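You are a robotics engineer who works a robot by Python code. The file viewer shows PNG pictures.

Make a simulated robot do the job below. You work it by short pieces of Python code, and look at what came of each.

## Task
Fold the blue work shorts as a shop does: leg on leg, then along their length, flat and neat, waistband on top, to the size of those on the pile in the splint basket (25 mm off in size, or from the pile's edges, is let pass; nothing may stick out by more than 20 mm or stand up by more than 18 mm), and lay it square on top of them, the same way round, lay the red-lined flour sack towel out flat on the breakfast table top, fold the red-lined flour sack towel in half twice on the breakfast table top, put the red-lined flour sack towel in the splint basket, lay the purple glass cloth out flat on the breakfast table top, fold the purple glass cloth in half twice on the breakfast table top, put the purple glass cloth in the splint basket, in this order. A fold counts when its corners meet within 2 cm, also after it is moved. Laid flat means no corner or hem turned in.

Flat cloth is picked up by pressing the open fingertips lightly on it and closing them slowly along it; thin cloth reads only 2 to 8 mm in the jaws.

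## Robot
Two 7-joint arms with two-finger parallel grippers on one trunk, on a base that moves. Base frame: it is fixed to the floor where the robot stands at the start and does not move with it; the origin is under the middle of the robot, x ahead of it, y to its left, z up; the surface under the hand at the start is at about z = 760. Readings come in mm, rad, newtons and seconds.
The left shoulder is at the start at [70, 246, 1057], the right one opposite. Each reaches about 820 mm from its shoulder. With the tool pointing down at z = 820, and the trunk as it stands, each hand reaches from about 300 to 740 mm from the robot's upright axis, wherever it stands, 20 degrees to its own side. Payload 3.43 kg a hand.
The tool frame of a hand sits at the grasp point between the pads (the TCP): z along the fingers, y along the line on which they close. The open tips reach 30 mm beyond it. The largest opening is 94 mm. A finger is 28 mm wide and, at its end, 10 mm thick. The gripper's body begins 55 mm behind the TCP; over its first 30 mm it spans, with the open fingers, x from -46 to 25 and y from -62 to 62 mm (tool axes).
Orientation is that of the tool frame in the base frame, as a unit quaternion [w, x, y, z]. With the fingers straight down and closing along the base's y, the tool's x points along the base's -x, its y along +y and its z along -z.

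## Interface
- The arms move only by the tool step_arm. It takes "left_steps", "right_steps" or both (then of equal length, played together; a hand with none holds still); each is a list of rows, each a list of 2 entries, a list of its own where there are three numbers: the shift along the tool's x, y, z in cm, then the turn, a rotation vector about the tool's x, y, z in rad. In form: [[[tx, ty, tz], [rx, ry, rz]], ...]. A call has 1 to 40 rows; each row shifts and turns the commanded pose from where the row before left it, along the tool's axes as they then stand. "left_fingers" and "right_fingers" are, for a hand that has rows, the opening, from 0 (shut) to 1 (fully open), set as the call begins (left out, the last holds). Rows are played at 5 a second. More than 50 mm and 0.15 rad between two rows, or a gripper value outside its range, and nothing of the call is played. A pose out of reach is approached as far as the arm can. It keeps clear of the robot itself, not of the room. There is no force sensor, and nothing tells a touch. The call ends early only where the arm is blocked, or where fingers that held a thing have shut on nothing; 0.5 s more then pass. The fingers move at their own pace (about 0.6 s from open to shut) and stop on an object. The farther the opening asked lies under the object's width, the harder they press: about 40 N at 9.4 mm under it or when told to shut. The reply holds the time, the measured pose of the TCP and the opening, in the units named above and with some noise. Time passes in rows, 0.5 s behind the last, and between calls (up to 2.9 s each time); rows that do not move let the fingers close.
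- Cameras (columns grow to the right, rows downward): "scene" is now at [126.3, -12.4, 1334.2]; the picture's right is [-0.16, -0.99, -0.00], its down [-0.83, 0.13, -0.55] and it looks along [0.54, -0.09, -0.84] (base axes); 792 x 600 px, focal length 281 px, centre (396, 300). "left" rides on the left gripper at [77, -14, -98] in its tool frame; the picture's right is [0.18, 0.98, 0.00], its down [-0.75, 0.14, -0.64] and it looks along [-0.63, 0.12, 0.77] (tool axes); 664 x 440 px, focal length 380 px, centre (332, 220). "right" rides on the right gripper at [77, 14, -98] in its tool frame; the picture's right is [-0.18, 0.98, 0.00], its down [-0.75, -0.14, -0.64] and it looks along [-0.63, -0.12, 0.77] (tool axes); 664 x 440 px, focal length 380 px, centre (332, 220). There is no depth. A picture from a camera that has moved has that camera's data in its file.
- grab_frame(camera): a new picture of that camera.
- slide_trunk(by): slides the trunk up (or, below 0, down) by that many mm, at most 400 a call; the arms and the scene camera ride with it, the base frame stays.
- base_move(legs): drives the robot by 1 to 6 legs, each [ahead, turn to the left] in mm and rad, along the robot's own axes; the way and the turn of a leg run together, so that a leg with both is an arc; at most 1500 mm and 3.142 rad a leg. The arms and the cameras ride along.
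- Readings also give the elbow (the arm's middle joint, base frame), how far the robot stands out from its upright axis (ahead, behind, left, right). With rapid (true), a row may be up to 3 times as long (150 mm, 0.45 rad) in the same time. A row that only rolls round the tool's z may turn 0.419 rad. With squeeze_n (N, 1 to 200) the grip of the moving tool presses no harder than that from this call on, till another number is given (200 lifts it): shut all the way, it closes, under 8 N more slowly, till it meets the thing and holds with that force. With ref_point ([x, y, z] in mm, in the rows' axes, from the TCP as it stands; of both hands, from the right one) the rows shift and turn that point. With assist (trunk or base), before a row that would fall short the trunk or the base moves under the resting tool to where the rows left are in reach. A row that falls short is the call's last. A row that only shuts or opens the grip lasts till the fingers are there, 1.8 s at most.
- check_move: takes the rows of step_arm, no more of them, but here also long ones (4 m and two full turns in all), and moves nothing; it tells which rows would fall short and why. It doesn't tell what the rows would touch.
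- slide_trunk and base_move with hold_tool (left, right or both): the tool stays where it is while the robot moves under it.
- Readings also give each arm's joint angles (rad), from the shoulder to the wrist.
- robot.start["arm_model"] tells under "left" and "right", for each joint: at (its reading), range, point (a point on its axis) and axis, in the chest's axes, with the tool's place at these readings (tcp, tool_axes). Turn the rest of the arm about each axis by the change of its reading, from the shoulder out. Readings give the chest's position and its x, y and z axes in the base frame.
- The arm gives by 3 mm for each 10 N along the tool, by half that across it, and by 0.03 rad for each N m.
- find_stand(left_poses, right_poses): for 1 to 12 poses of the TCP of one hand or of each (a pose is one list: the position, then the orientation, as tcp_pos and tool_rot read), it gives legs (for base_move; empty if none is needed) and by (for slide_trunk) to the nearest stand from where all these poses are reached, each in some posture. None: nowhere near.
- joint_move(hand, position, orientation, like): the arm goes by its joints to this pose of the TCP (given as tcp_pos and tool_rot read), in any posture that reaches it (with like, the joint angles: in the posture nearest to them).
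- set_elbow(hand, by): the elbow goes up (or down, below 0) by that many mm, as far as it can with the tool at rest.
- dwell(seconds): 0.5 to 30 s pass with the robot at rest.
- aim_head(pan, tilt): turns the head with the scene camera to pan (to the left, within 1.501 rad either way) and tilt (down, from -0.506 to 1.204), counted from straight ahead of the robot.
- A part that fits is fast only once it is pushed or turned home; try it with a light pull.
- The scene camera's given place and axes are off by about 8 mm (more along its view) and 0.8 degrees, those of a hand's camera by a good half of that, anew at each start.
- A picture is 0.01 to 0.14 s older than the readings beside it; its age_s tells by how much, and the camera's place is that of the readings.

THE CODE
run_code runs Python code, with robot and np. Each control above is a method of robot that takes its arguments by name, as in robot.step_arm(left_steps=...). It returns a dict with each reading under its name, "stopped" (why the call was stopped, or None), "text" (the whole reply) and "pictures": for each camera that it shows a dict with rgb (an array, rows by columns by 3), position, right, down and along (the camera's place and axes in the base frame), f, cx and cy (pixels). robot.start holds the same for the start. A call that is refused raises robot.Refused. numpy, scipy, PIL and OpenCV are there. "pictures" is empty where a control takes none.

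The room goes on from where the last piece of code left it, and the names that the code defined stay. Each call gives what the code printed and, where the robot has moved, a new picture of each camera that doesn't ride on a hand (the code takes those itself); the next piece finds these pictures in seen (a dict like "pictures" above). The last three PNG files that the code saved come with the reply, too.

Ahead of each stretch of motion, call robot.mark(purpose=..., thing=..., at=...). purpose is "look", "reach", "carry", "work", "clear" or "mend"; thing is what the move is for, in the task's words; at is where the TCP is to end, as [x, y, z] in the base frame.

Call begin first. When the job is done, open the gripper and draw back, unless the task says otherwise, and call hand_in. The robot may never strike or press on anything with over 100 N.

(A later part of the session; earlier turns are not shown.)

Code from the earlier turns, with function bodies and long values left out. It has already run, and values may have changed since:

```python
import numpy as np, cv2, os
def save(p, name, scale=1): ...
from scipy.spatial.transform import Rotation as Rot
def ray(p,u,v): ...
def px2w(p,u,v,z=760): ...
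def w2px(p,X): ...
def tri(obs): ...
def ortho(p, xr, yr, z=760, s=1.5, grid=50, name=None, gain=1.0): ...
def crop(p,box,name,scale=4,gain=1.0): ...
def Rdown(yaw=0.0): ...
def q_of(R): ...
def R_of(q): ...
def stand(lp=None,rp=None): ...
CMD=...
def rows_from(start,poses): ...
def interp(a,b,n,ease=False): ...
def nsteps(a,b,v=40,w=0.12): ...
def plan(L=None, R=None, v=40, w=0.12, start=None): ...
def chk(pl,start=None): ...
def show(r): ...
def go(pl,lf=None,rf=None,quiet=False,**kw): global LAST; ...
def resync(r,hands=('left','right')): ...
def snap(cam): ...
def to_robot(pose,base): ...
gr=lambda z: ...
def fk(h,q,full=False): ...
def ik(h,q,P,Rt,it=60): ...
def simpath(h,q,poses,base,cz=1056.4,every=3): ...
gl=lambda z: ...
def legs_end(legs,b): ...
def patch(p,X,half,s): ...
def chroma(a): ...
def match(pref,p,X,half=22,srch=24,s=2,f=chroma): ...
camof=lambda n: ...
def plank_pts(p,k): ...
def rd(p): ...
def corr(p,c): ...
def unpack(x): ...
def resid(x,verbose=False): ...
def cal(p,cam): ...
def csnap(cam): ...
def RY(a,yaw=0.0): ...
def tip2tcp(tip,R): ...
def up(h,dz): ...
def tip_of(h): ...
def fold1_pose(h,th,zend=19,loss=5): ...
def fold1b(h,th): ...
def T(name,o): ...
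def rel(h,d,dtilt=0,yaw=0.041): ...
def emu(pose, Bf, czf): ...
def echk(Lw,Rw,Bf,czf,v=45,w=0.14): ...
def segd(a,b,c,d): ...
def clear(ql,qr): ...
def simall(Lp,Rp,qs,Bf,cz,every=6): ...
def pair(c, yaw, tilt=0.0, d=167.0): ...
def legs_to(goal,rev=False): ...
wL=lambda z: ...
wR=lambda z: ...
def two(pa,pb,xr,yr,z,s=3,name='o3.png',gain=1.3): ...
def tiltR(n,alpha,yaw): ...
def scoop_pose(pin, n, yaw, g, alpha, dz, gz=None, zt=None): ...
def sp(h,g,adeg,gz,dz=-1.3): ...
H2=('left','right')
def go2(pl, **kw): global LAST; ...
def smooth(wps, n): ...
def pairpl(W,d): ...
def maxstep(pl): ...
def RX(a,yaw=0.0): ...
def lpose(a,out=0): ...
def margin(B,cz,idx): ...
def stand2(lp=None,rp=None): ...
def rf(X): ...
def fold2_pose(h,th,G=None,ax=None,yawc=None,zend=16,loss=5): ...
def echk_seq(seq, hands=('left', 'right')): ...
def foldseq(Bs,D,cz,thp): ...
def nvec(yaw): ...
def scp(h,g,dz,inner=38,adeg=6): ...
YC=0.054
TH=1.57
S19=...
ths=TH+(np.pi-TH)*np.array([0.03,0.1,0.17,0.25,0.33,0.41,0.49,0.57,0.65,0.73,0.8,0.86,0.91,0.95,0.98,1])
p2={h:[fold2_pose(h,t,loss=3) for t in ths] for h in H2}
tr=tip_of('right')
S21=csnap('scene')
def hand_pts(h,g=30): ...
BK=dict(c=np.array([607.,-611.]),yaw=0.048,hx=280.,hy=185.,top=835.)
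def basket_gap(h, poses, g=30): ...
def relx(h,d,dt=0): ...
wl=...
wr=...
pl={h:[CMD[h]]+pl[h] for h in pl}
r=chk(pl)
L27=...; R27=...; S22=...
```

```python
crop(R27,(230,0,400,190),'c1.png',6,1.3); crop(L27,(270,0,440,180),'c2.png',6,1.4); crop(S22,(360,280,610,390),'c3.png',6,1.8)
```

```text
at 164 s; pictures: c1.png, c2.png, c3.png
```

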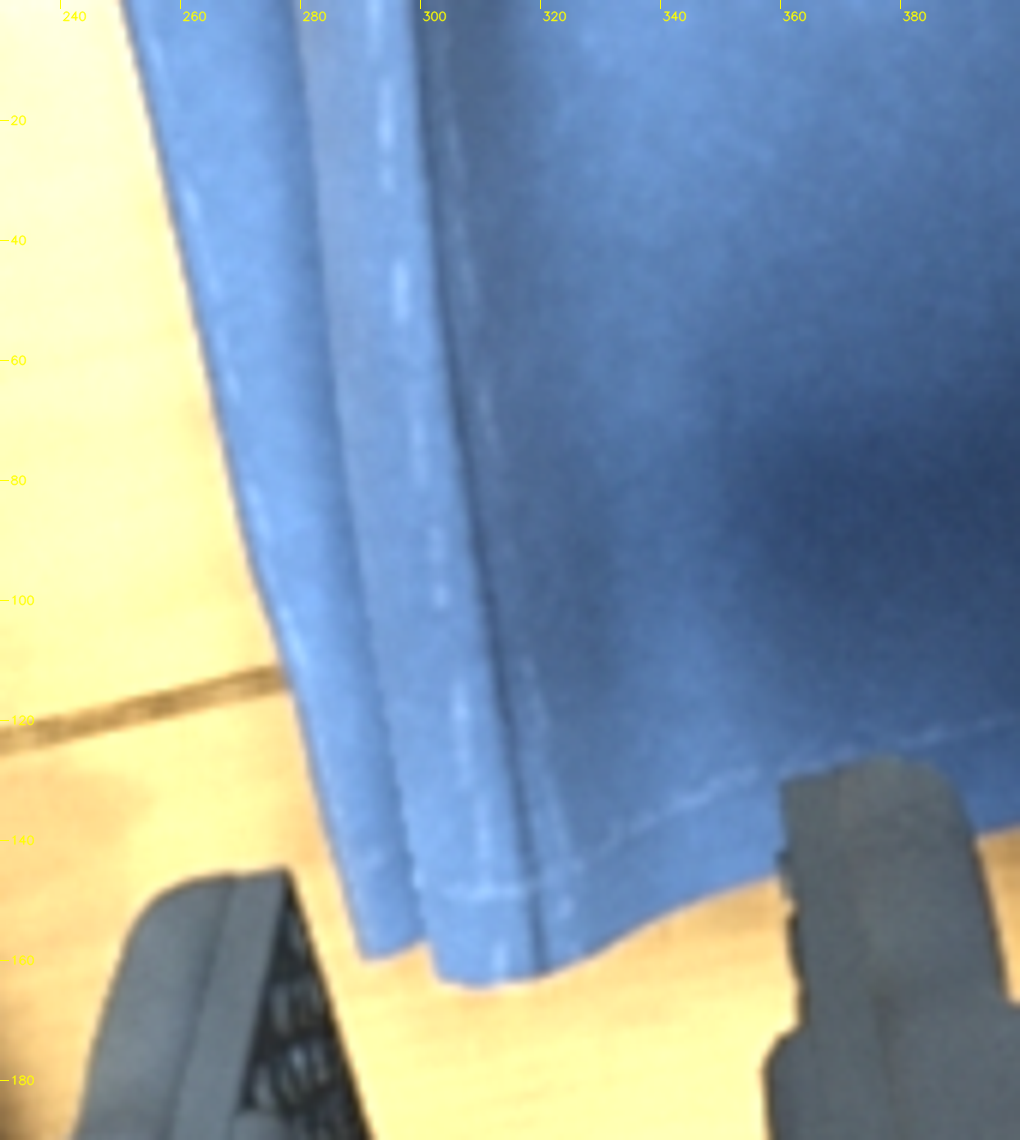

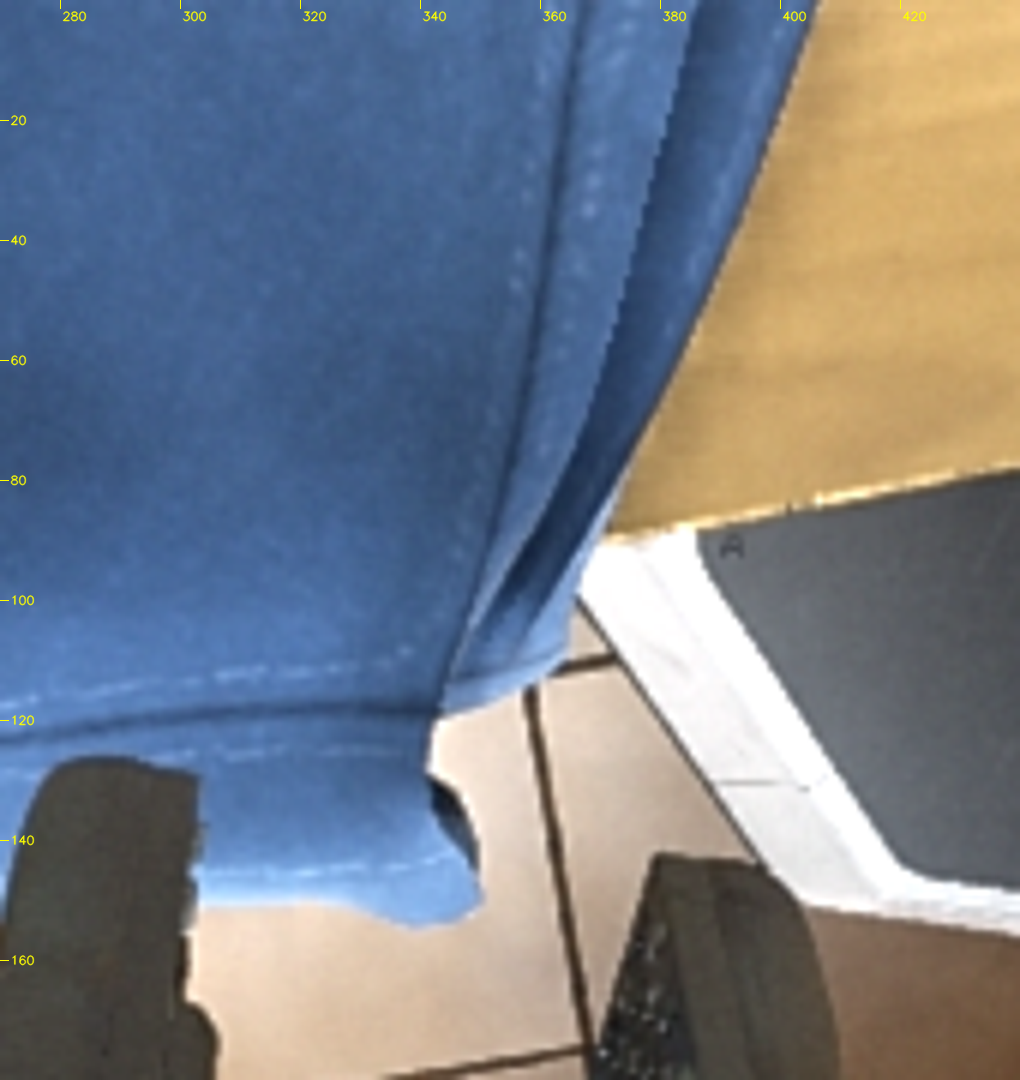

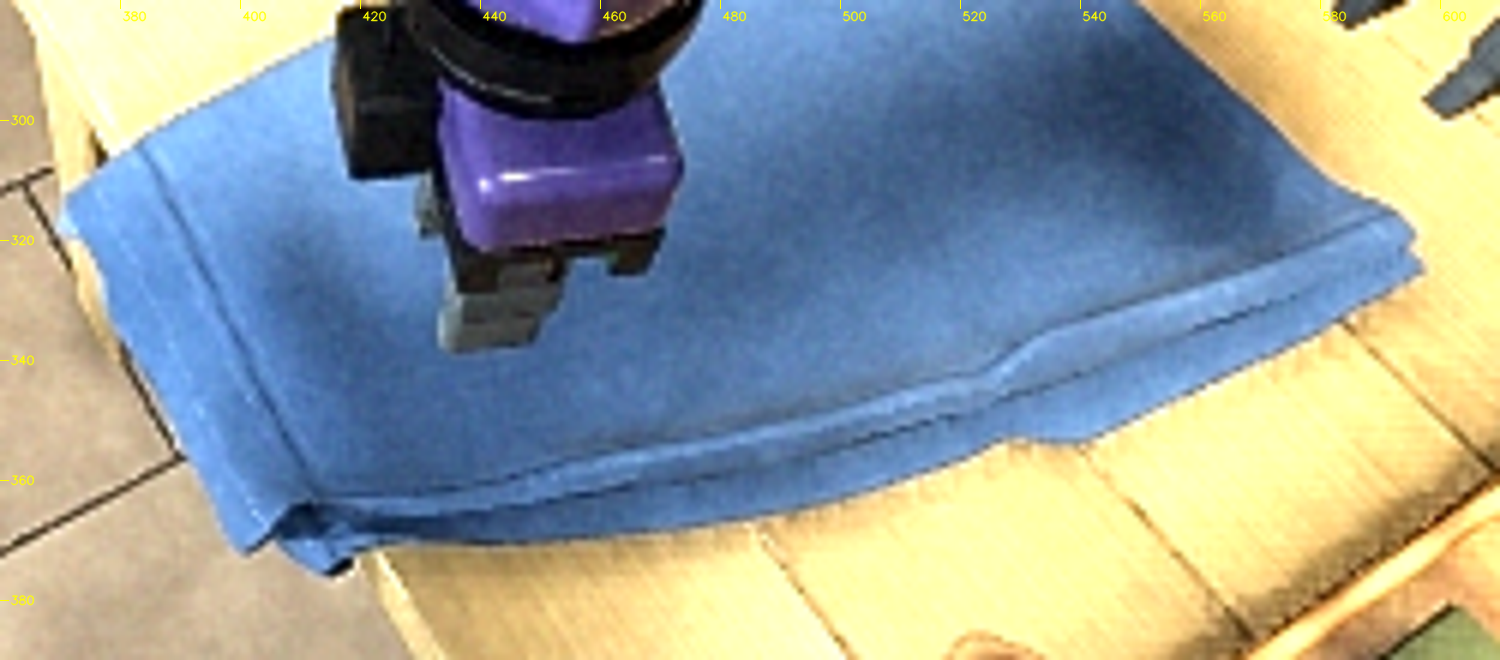

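```python
Rl=Rdown(np.pi); Rr=Rdown(0.0)
pL=np.array([368,-232.]); pR=np.array([640,-276.]); dv=np.array([1,-19.])
wl=[tip2tcp([*pL,785],Rl),tip2tcp([*pL,765.0],Rl),tip2tcp([*(pL+dv),765.0],Rl),tip2tcp([*(pL+dv),765.0],Rl),tip2tcp([*(pL+dv),790],Rl),tip2tcp([330,-200,900],Rl)]
wr=[tip2tcp([*pR,785],Rr),tip2tcp([*pR,764.3],Rr),tip2tcp([*(pR+dv),764.3],Rr),tip2tcp([*(pR+dv),764.3],Rr),tip2tcp([*(pR+dv),790],Rr),tip2tcp([600,-290,900],Rr)]
pl=plan(wl,wr,v=[35,7,7,7,15,40]); print(len(pl['left']),[basket_gap(h,pl[h]) for h in H2]); r=chk(pl)
if 'every row' in r['text']:
    robot.mark(purpose='work',thing='blue work shorts',at=[641,-295,794])
    go2(pl,lf=0.2,rf=0.2)
    S23=csnap('scene'); L28=csnap('left'); R28=csnap('right'); save(L28,'L.png',1.2); save(R28,'R.png',1.2)
    ortho(S23,(180,800),(-450,100),z=765,name='o1.png',s=1.8,gain=1.4)
```

```text
17 [(np.float64(118.8), np.float64(765.0)), (np.float64(61.6), np.float64(764.3))]
every row is in reach
t 168.0 stopped None base [88.5, -520.4, 1.27] chest z 1073
 left [ 330.  -200.2  929.7] err [ 0.  -0.2 -0.3] rot err 0.006 w 18.4 j [ 1.72 -0.05  1.57  1.54  1.12  1.9  -0.29] elbow [3.0, -122.0, 1117.0]
 right [ 601.  -290.6  929.9] err [ 1.  -0.6 -0.1] rot err 0.003 w 18.4 j [ 2.66 -0.26 -0.72  2.15  0.95 -1.03  0.48] elbow [337.0, -366.0, 1315.0]
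at 168 s; pictures: scene, L.png, R.png, o1.png
```

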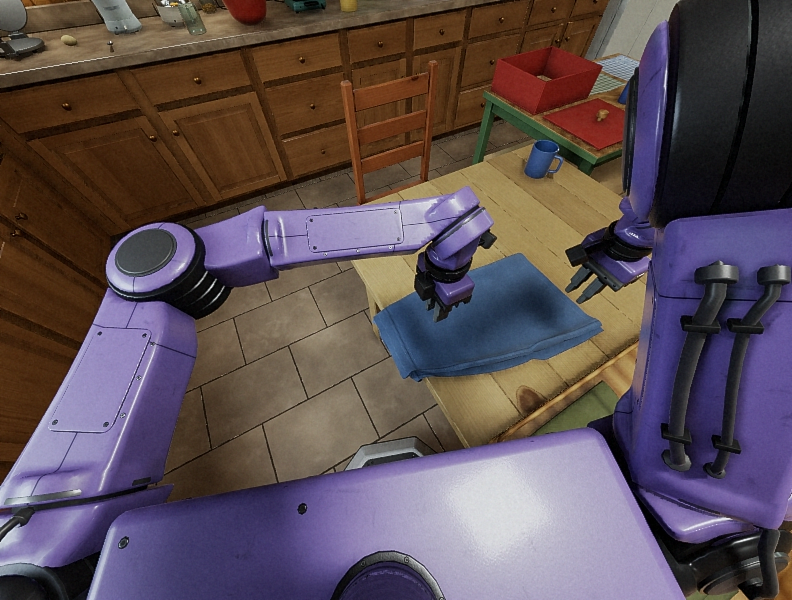

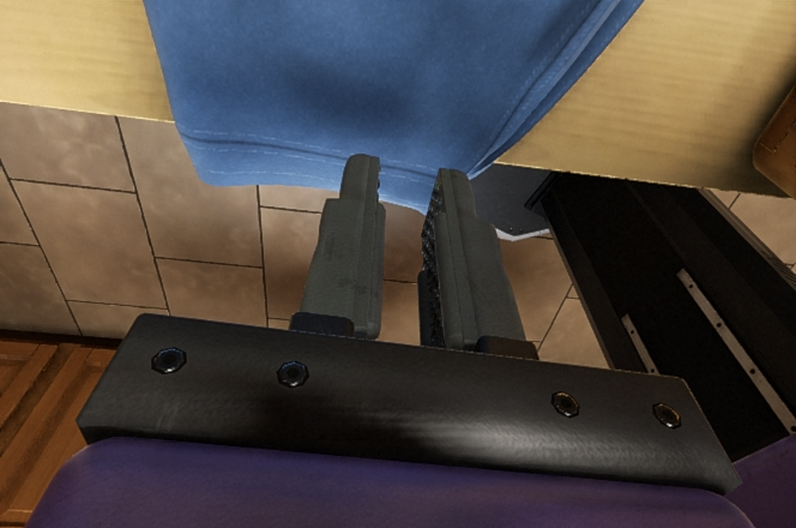

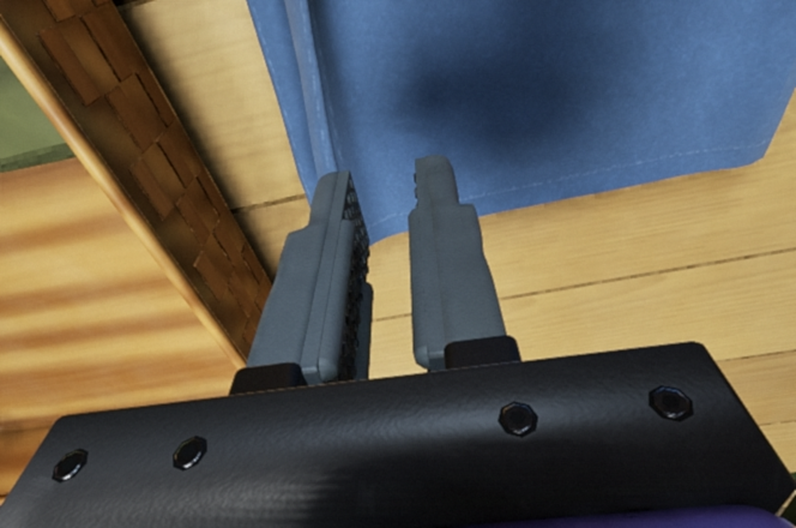

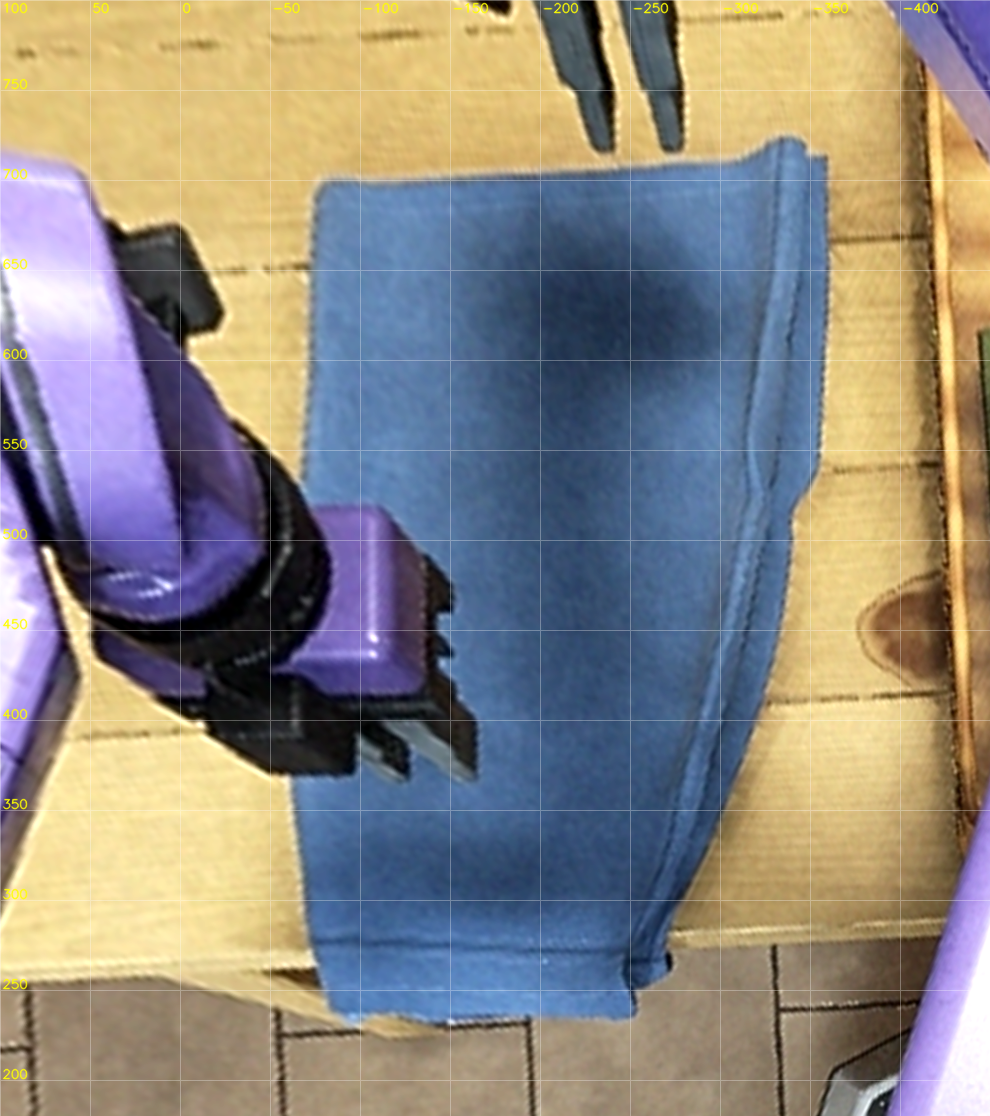

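```python
T('upper seam at hem',[(S22,591,314.5),(R27,319.5,162)])
T('upper edge at hem',[(S22,595.5,319.5),(R27,303,163)])
T('lower corner',[(S22,597,325),(R27,290.5,159.5)])
T('upper inner hem corner',[(S23,520.5,253),(R28,636,131)])
crop(S23,(500,240,620,360),'c1.png',9,1.6); crop(R28,(190,0,340,220),'c2.png',5,1.3)
```

```text
upper seam at hem [ 704.1 -318.5  784.3] [2.4 2.4]
upper edge at hem [ 704.8 -332.2  781.7] [1.6 1.6]
lower corner [ 705.4 -343.2  772.1] [1.5 1.5]
upper inner hem corner [692.9 -80.9 769.8] [0. 0.]
at 168 s; pictures: c1.png, c2.png
```

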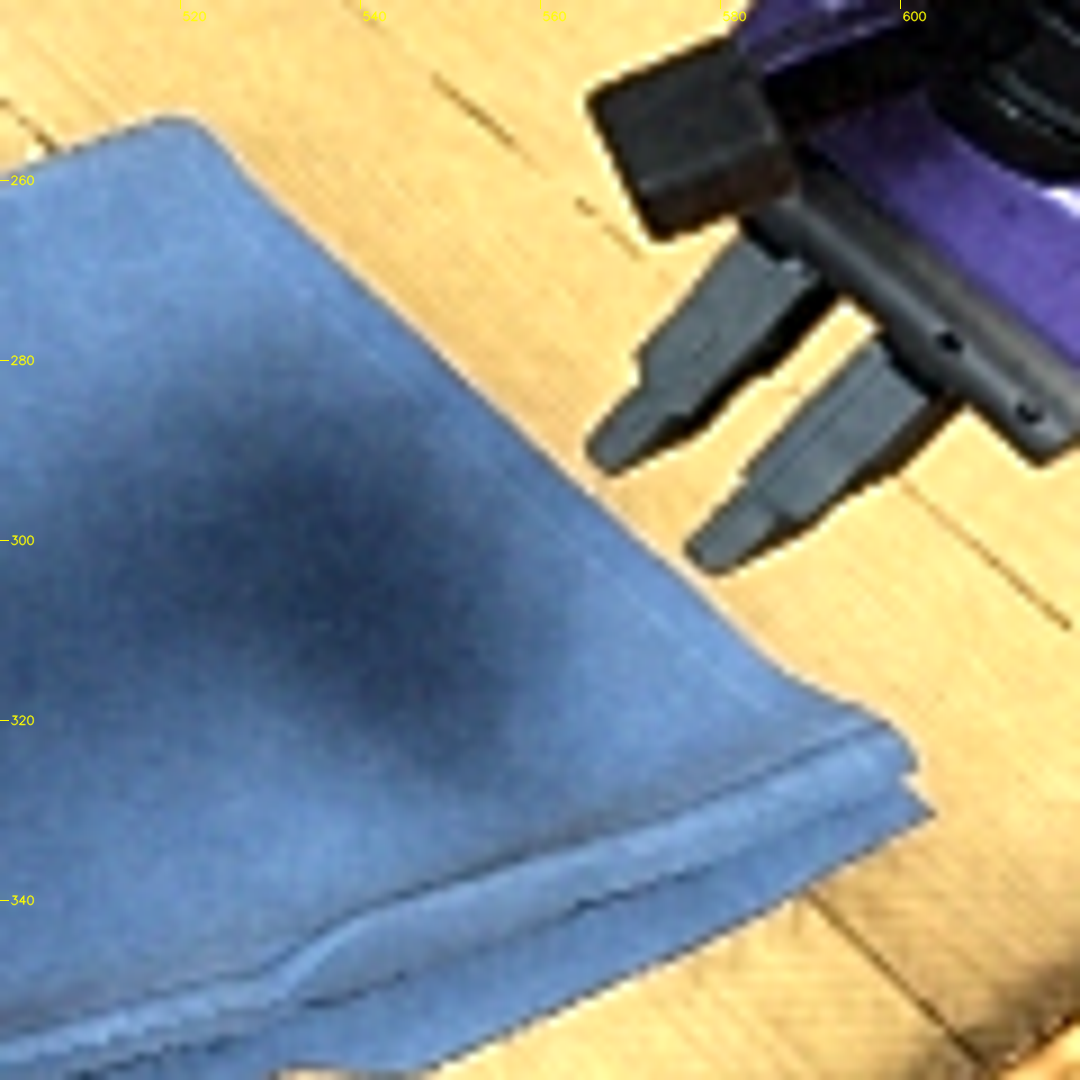

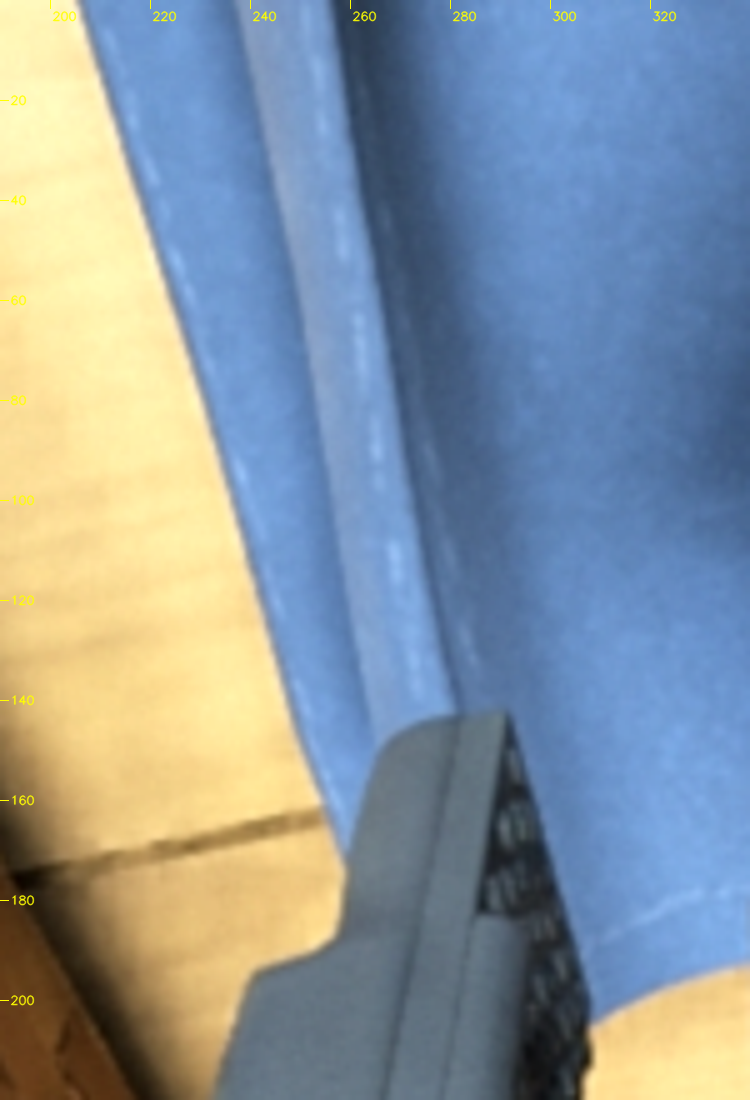

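```python
zs=768.0
wl=[tip2tcp([436,-262,800],Rl),tip2tcp([436,-264,zs+0.7],Rl),tip2tcp([424,-338,zs+0.7],Rl),tip2tcp([424,-338,800],Rl),tip2tcp([370,-250,850],Rl)]
wr=[tip2tcp([590,-284,800],Rr),tip2tcp([590,-286,zs],Rr),tip2tcp([594,-356,zs],Rr),tip2tcp([594,-356,800],Rr),tip2tcp([660,-290,850],Rr)]
pl=plan(wl,wr,v=[35,12,12,20,40]); print(len(pl['left']),[basket_gap(h,pl[h]) for h in H2]); r=chk(pl)
if 'every row' in r['text']:
    robot.mark(purpose='work',thing='blue work shorts',at=[594,-356,798])
    go2(pl,lf=0.14,rf=0.14)
    S24=csnap('scene'); L29=csnap('left'); R29=csnap('right'); save(L29,'L.png',1.2); save(R29,'R.png',1.2)
    ortho(S24,(180,800),(-450,100),z=767,name='o1.png',s=1.8,gain=1.4)
```

```text
20 [(np.float64(34.0), np.float64(768.7)), (np.float64(18.0), np.float64(768.0))]
left hand would fall short: row 5, 7, 8, 9, 10, 11, 12, 13, 14, 15 (row 5: joint 2 at its end (1 is at the shoulder); short by 29.0 mm and 0.0 rad; another posture of the arm reaches the last pose; with assist the robot looks for a place from which the rows are in reach)
at 168 s; pictures: scene
```

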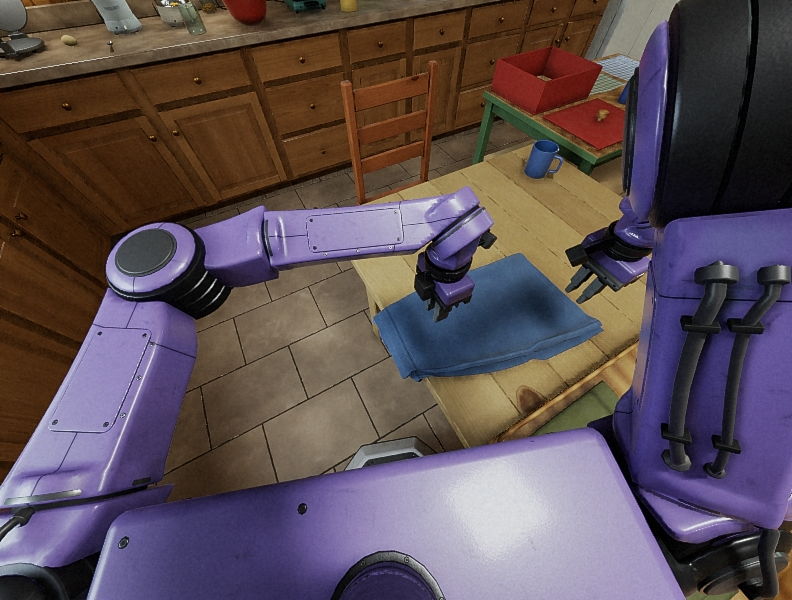

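```python
wr=[tip2tcp([575,-282,800],Rr),tip2tcp([575,-284,zs],Rr),tip2tcp([578,-356,zs],Rr),tip2tcp([578,-356,795],Rr),tip2tcp([530,-290,830],Rr)]
pl=plan(None,wr,v=[35,12,12,20,40]); print(len(pl['right']),basket_gap('right',pl['right'])); r=chk(pl)
if 'every row' in r['text']:
    robot.mark(purpose='work',thing='blue work shorts',at=[578,-356,798])
    go2(pl,rf=0.14)
    S24=csnap('scene'); R29=csnap('right'); save(R29,'R.png',1.2)
    ortho(S24,(180,800),(-450,100),z=767,name='o1.png',s=1.8,gain=1.4)
```

```text
18 (np.float64(18.1), np.float64(768.0))
every row is in reach
t 172.2 stopped None base [88.5, -520.4, 1.268] chest z 1073
 left [ 329.4 -200.4  929.8] err [-0.6 -0.4 -0.2] rot err 0.005 w 18.4 j [ 1.72 -0.05  1.57  1.54  1.12  1.9  -0.29] elbow [3.0, -122.0, 1117.0]
 right [ 530.5 -291.2  859.6] err [ 0.5 -1.2 -0.4] rot err 0.003 w 13.6 j [ 2.67 -0.26 -0.46  2.34  0.97 -0.7   0.44] elbow [335.0, -363.0, 1313.0]
at 172 s; pictures: scene, R.png, o1.png
```

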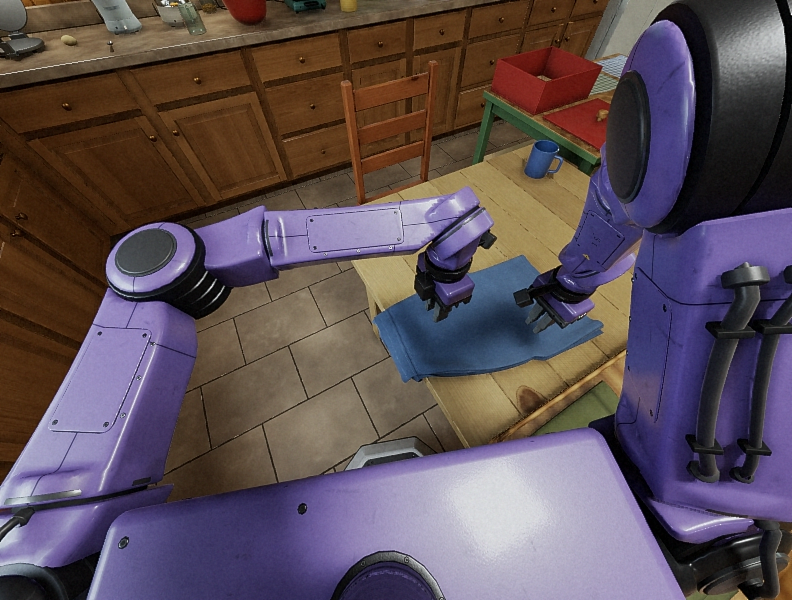

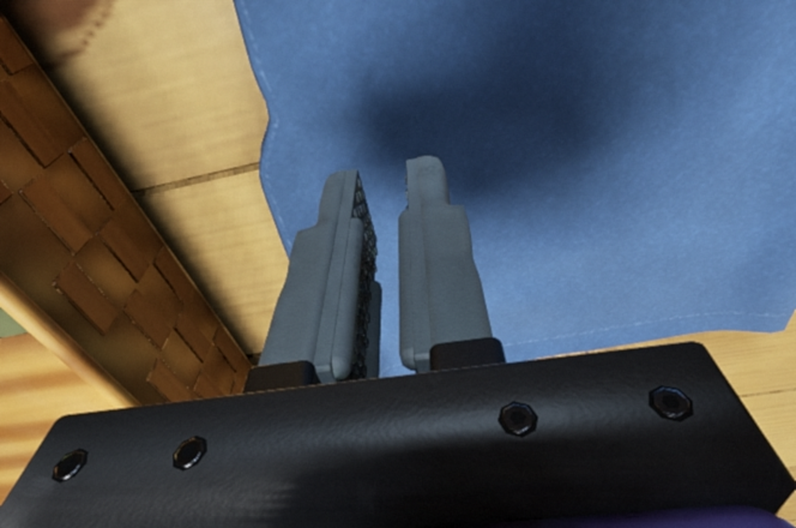

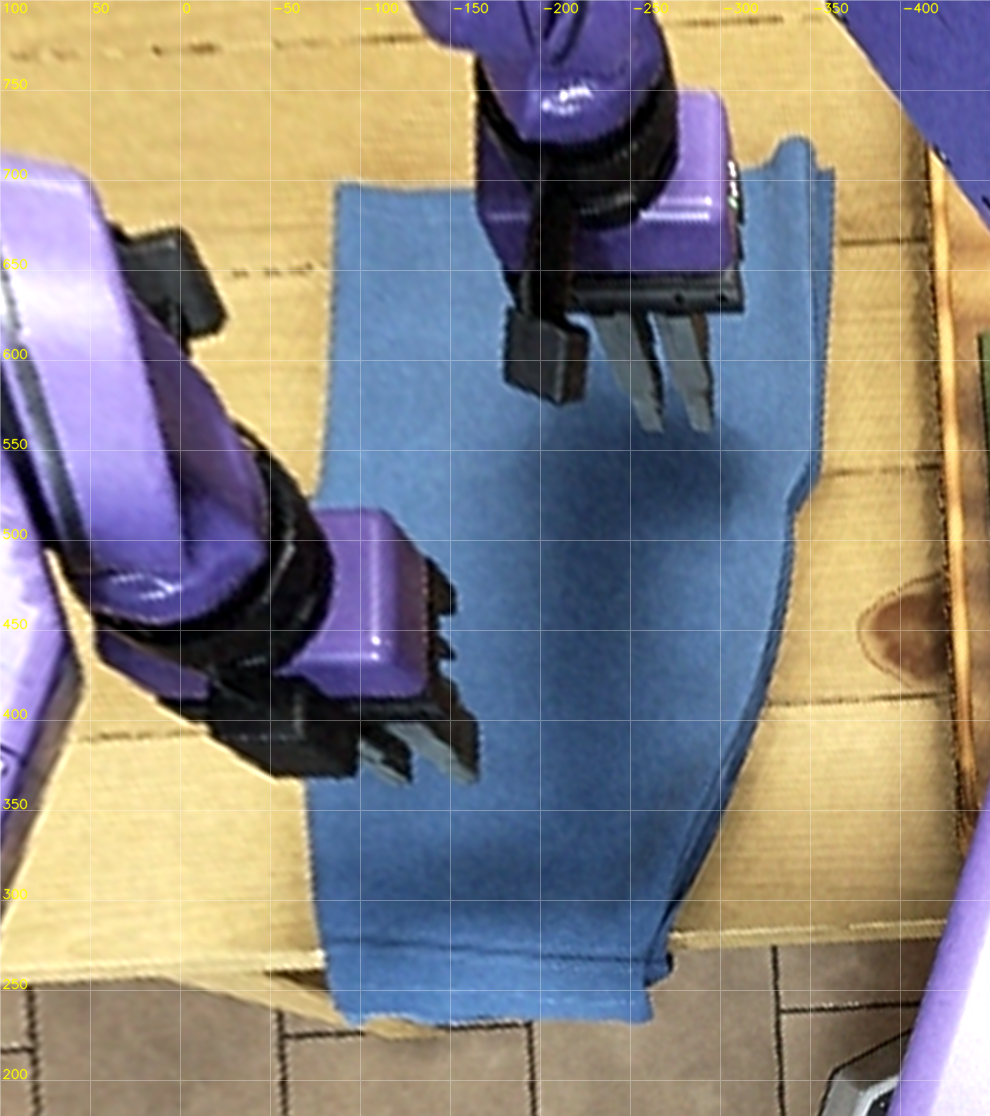

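```python
wr=[tip2tcp([640,-288,805],Rr),tip2tcp([684,-292,780],Rr),tip2tcp([685,-298,zs-0.5],Rr),tip2tcp([689,-366,zs-1.5],Rr),tip2tcp([689,-366,795],Rr),tip2tcp([610,-300,860],Rr)]
pl=plan(None,wr,v=[40,25,10,12,20,40]); print(len(pl['right']),basket_gap('right',pl['right'],14)); r=chk(pl)
if 'every row' in r['text']:
    robot.mark(purpose='work',thing='blue work shorts',at=[689,-366,797])
    go2(pl)
    S25=csnap('scene'); R30=csnap('right'); crop(R30,(160,60,420,280),'R.png',4,1.3); crop(S25,(500,240,640,370),'c1.png',8,1.6)
```

```text
20 (np.float64(16.5), np.float64(766.5))
every row is in reach
t 176.8 stopped None base [88.5, -520.4, 1.268] chest z 1073
 left [ 329.6 -200.5  929.8] err [-0.4 -0.5 -0.2] rot err 0.005 w 18.4 j [ 1.72 -0.05  1.57  1.54  1.12  1.9  -0.29] elbow [3.0, -122.0, 1117.0]
 right [ 610.8 -300.7  889.7] err [ 0.8 -0.7 -0.3] rot err 0.003 w 13.6 j [ 2.61 -0.14 -0.68  2.16  0.88 -0.86  0.41] elbow [375.0, -363.0, 1312.0]
at 177 s; pictures: scene, R.png, c1.png
```

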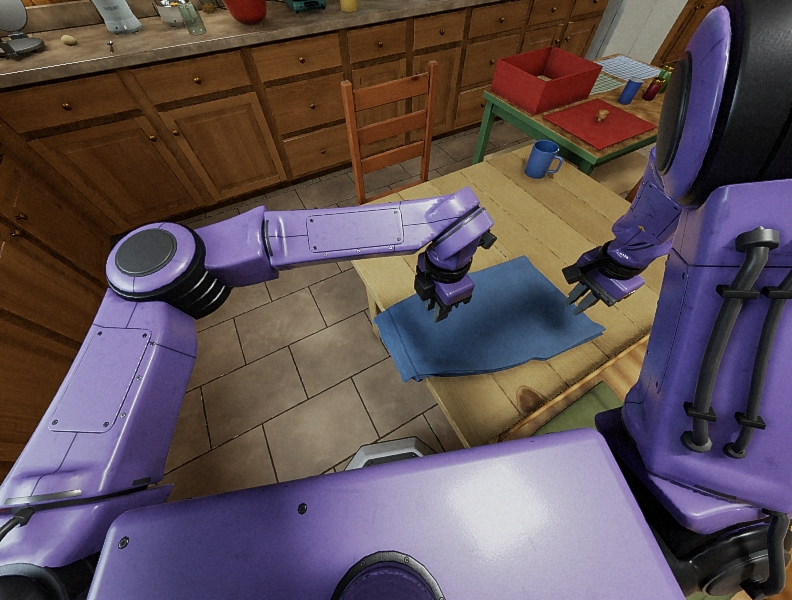

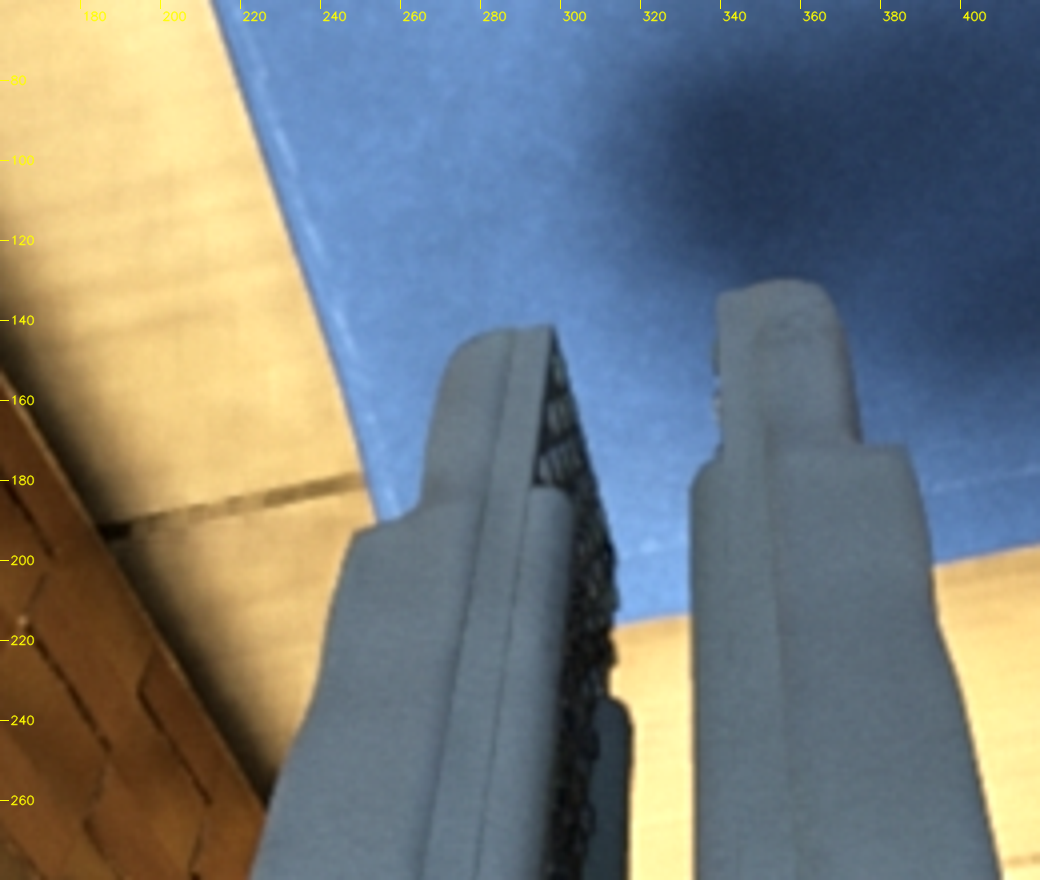

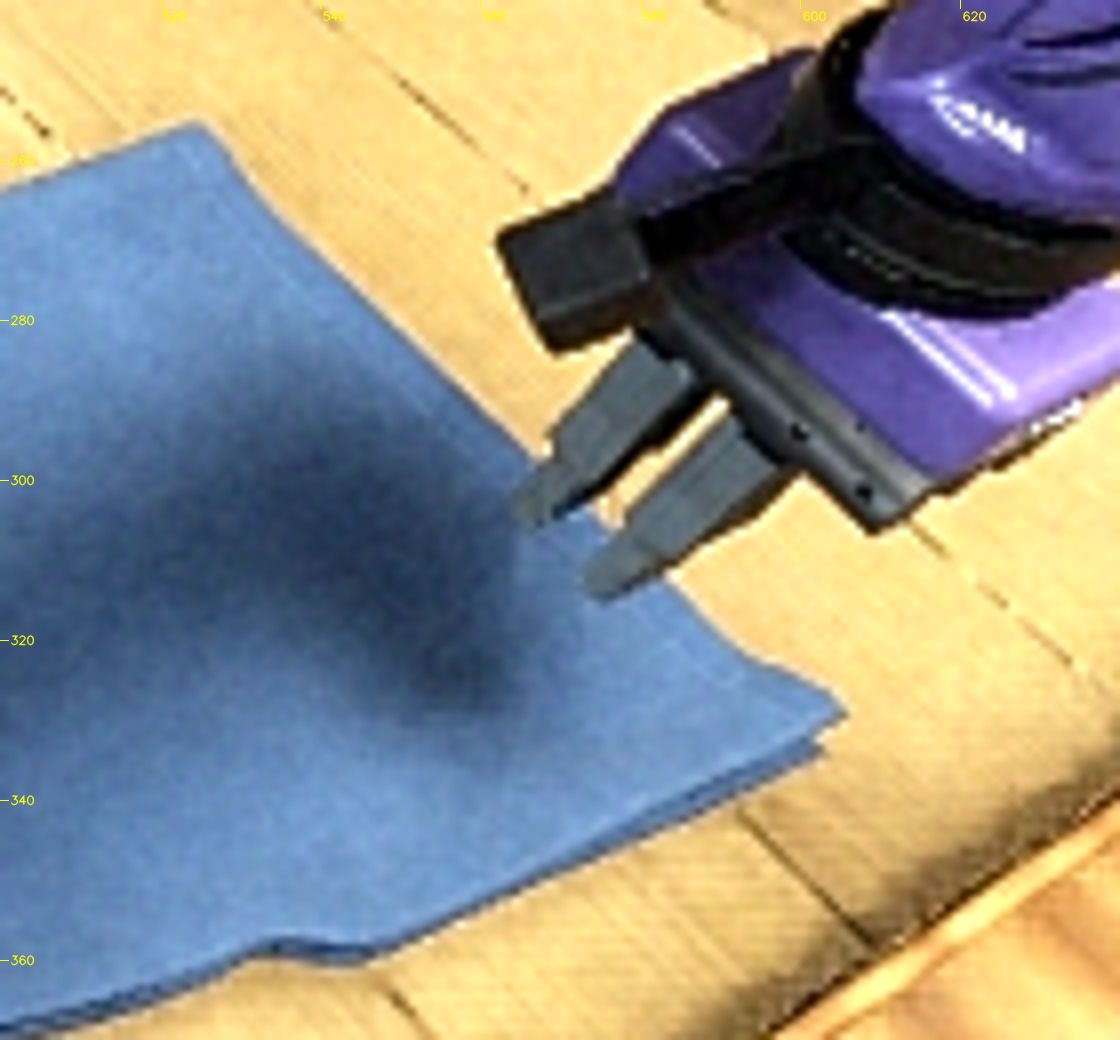

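```python
import inspect
p=csnap('scene'); save(p,'s.png',1.5)
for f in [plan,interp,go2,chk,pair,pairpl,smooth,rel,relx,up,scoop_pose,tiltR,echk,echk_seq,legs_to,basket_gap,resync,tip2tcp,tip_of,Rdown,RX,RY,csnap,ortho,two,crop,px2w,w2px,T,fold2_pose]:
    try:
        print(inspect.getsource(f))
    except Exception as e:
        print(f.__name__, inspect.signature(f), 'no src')
```

```text
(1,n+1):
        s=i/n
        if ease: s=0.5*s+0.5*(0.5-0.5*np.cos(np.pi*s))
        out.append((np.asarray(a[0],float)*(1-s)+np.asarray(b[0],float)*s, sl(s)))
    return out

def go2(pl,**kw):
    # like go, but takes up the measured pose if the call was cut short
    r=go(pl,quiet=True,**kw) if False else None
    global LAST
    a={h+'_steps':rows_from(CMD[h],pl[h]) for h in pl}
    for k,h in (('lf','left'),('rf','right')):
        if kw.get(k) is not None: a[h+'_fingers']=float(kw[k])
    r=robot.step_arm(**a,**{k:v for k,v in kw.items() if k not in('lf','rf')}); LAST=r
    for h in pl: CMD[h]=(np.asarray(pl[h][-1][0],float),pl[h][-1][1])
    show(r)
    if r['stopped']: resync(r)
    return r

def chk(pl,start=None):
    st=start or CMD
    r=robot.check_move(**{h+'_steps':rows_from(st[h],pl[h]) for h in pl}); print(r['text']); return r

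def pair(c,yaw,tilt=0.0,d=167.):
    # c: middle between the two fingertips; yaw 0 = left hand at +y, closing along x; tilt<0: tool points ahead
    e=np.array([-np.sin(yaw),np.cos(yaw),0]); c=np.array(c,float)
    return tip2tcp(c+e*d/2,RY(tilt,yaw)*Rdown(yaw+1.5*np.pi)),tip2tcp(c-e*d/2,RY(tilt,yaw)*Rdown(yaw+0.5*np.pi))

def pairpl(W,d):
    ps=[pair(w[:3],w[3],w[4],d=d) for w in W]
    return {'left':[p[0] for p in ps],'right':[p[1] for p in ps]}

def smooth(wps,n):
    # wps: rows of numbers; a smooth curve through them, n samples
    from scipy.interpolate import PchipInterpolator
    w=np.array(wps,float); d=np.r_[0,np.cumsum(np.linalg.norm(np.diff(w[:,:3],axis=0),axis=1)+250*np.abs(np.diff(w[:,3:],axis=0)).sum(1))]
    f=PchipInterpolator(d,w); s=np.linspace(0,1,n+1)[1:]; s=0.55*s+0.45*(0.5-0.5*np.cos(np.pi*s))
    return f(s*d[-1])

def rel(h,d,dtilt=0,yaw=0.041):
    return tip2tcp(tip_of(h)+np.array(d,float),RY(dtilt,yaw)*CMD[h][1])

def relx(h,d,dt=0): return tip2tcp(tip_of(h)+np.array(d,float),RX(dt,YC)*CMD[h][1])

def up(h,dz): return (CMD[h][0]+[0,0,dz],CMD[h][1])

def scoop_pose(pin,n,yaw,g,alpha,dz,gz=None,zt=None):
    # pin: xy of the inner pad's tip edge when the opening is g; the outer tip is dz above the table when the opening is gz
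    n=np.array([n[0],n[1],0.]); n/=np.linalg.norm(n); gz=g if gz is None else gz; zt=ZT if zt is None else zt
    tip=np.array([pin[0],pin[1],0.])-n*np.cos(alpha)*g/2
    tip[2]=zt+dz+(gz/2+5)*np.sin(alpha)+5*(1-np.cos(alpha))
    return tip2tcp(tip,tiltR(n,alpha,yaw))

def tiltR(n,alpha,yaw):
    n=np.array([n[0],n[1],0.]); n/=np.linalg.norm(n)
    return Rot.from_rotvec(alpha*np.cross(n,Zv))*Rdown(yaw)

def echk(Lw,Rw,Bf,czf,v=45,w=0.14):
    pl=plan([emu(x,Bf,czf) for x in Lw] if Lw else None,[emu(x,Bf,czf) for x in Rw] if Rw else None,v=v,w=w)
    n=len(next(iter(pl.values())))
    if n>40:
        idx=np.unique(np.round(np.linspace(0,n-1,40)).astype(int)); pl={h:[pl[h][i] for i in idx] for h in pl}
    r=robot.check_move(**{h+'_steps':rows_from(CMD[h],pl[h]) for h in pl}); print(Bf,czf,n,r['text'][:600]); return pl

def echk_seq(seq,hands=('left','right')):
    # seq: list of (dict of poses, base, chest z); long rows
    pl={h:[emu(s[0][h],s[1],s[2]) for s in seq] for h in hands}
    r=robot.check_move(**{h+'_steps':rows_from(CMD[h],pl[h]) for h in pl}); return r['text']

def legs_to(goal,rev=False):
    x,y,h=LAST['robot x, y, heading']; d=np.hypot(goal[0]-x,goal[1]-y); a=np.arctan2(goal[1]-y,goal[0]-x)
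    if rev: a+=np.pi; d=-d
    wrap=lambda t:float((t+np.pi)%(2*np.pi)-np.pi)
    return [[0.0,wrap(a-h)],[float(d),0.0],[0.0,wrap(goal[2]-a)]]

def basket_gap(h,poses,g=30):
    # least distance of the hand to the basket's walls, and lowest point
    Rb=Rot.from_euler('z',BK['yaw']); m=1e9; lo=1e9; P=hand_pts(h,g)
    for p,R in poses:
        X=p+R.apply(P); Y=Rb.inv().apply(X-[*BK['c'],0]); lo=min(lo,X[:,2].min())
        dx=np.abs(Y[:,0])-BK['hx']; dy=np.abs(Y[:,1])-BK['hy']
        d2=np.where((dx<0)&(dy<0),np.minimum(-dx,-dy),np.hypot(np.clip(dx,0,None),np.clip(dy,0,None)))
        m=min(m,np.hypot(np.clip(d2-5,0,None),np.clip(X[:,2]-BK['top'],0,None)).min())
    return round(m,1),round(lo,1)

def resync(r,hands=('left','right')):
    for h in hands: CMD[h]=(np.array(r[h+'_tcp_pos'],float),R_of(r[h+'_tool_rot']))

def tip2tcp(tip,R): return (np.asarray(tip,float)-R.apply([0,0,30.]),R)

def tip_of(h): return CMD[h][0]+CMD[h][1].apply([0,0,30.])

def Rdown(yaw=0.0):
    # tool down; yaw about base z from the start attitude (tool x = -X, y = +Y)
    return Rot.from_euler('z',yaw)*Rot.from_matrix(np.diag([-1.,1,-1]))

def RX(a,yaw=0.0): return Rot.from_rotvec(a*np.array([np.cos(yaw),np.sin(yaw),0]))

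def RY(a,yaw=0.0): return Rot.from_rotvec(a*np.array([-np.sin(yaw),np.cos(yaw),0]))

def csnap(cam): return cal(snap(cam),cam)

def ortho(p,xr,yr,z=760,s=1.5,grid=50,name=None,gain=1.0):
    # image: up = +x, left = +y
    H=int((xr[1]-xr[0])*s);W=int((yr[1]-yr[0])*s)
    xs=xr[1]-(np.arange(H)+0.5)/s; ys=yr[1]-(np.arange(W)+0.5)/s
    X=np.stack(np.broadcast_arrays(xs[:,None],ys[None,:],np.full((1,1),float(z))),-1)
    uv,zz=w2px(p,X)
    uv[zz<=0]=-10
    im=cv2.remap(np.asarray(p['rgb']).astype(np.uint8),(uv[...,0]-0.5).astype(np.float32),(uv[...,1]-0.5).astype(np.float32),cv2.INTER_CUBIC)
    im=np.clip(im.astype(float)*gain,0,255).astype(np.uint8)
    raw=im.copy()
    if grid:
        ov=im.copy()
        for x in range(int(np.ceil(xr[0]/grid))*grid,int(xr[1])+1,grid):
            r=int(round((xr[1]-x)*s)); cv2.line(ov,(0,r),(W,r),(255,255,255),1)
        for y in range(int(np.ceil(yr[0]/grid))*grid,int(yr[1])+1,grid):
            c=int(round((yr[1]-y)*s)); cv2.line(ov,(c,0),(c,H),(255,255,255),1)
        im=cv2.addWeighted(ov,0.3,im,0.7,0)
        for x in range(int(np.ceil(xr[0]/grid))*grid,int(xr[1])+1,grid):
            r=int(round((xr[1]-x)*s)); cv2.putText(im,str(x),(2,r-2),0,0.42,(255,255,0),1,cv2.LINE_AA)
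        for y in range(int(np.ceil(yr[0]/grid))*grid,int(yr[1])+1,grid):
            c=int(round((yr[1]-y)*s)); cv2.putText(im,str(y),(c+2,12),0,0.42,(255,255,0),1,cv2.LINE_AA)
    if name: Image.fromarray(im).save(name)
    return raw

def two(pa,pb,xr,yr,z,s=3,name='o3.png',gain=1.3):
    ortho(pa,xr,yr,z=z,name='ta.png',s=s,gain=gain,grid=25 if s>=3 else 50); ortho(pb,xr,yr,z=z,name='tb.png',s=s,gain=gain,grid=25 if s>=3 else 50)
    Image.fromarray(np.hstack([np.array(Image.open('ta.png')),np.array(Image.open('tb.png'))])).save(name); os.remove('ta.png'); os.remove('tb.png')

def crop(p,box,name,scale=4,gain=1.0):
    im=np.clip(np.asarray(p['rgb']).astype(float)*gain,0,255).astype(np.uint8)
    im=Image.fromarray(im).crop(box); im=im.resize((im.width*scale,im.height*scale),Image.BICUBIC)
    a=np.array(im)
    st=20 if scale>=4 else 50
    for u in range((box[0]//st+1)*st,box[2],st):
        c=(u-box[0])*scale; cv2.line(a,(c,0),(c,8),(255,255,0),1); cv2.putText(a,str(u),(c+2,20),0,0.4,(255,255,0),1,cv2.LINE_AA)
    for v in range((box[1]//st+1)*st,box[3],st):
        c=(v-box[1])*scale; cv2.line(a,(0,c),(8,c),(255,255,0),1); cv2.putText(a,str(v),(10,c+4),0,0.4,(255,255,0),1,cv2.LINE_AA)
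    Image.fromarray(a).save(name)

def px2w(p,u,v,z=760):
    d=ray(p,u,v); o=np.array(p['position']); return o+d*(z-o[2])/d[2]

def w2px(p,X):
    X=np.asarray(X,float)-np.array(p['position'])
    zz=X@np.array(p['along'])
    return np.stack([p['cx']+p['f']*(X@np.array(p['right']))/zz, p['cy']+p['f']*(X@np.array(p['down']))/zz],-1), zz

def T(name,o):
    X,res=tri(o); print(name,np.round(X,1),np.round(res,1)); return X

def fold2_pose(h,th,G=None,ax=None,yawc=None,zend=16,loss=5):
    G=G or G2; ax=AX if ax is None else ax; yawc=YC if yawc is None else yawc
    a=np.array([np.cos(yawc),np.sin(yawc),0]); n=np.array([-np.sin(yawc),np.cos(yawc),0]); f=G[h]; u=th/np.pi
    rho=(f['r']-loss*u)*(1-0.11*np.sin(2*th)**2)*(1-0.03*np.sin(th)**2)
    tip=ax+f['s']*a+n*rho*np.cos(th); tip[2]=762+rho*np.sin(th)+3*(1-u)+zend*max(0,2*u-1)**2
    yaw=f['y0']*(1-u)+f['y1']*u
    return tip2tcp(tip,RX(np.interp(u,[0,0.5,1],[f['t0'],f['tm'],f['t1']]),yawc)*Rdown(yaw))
at 177 s; pictures: s.png
```

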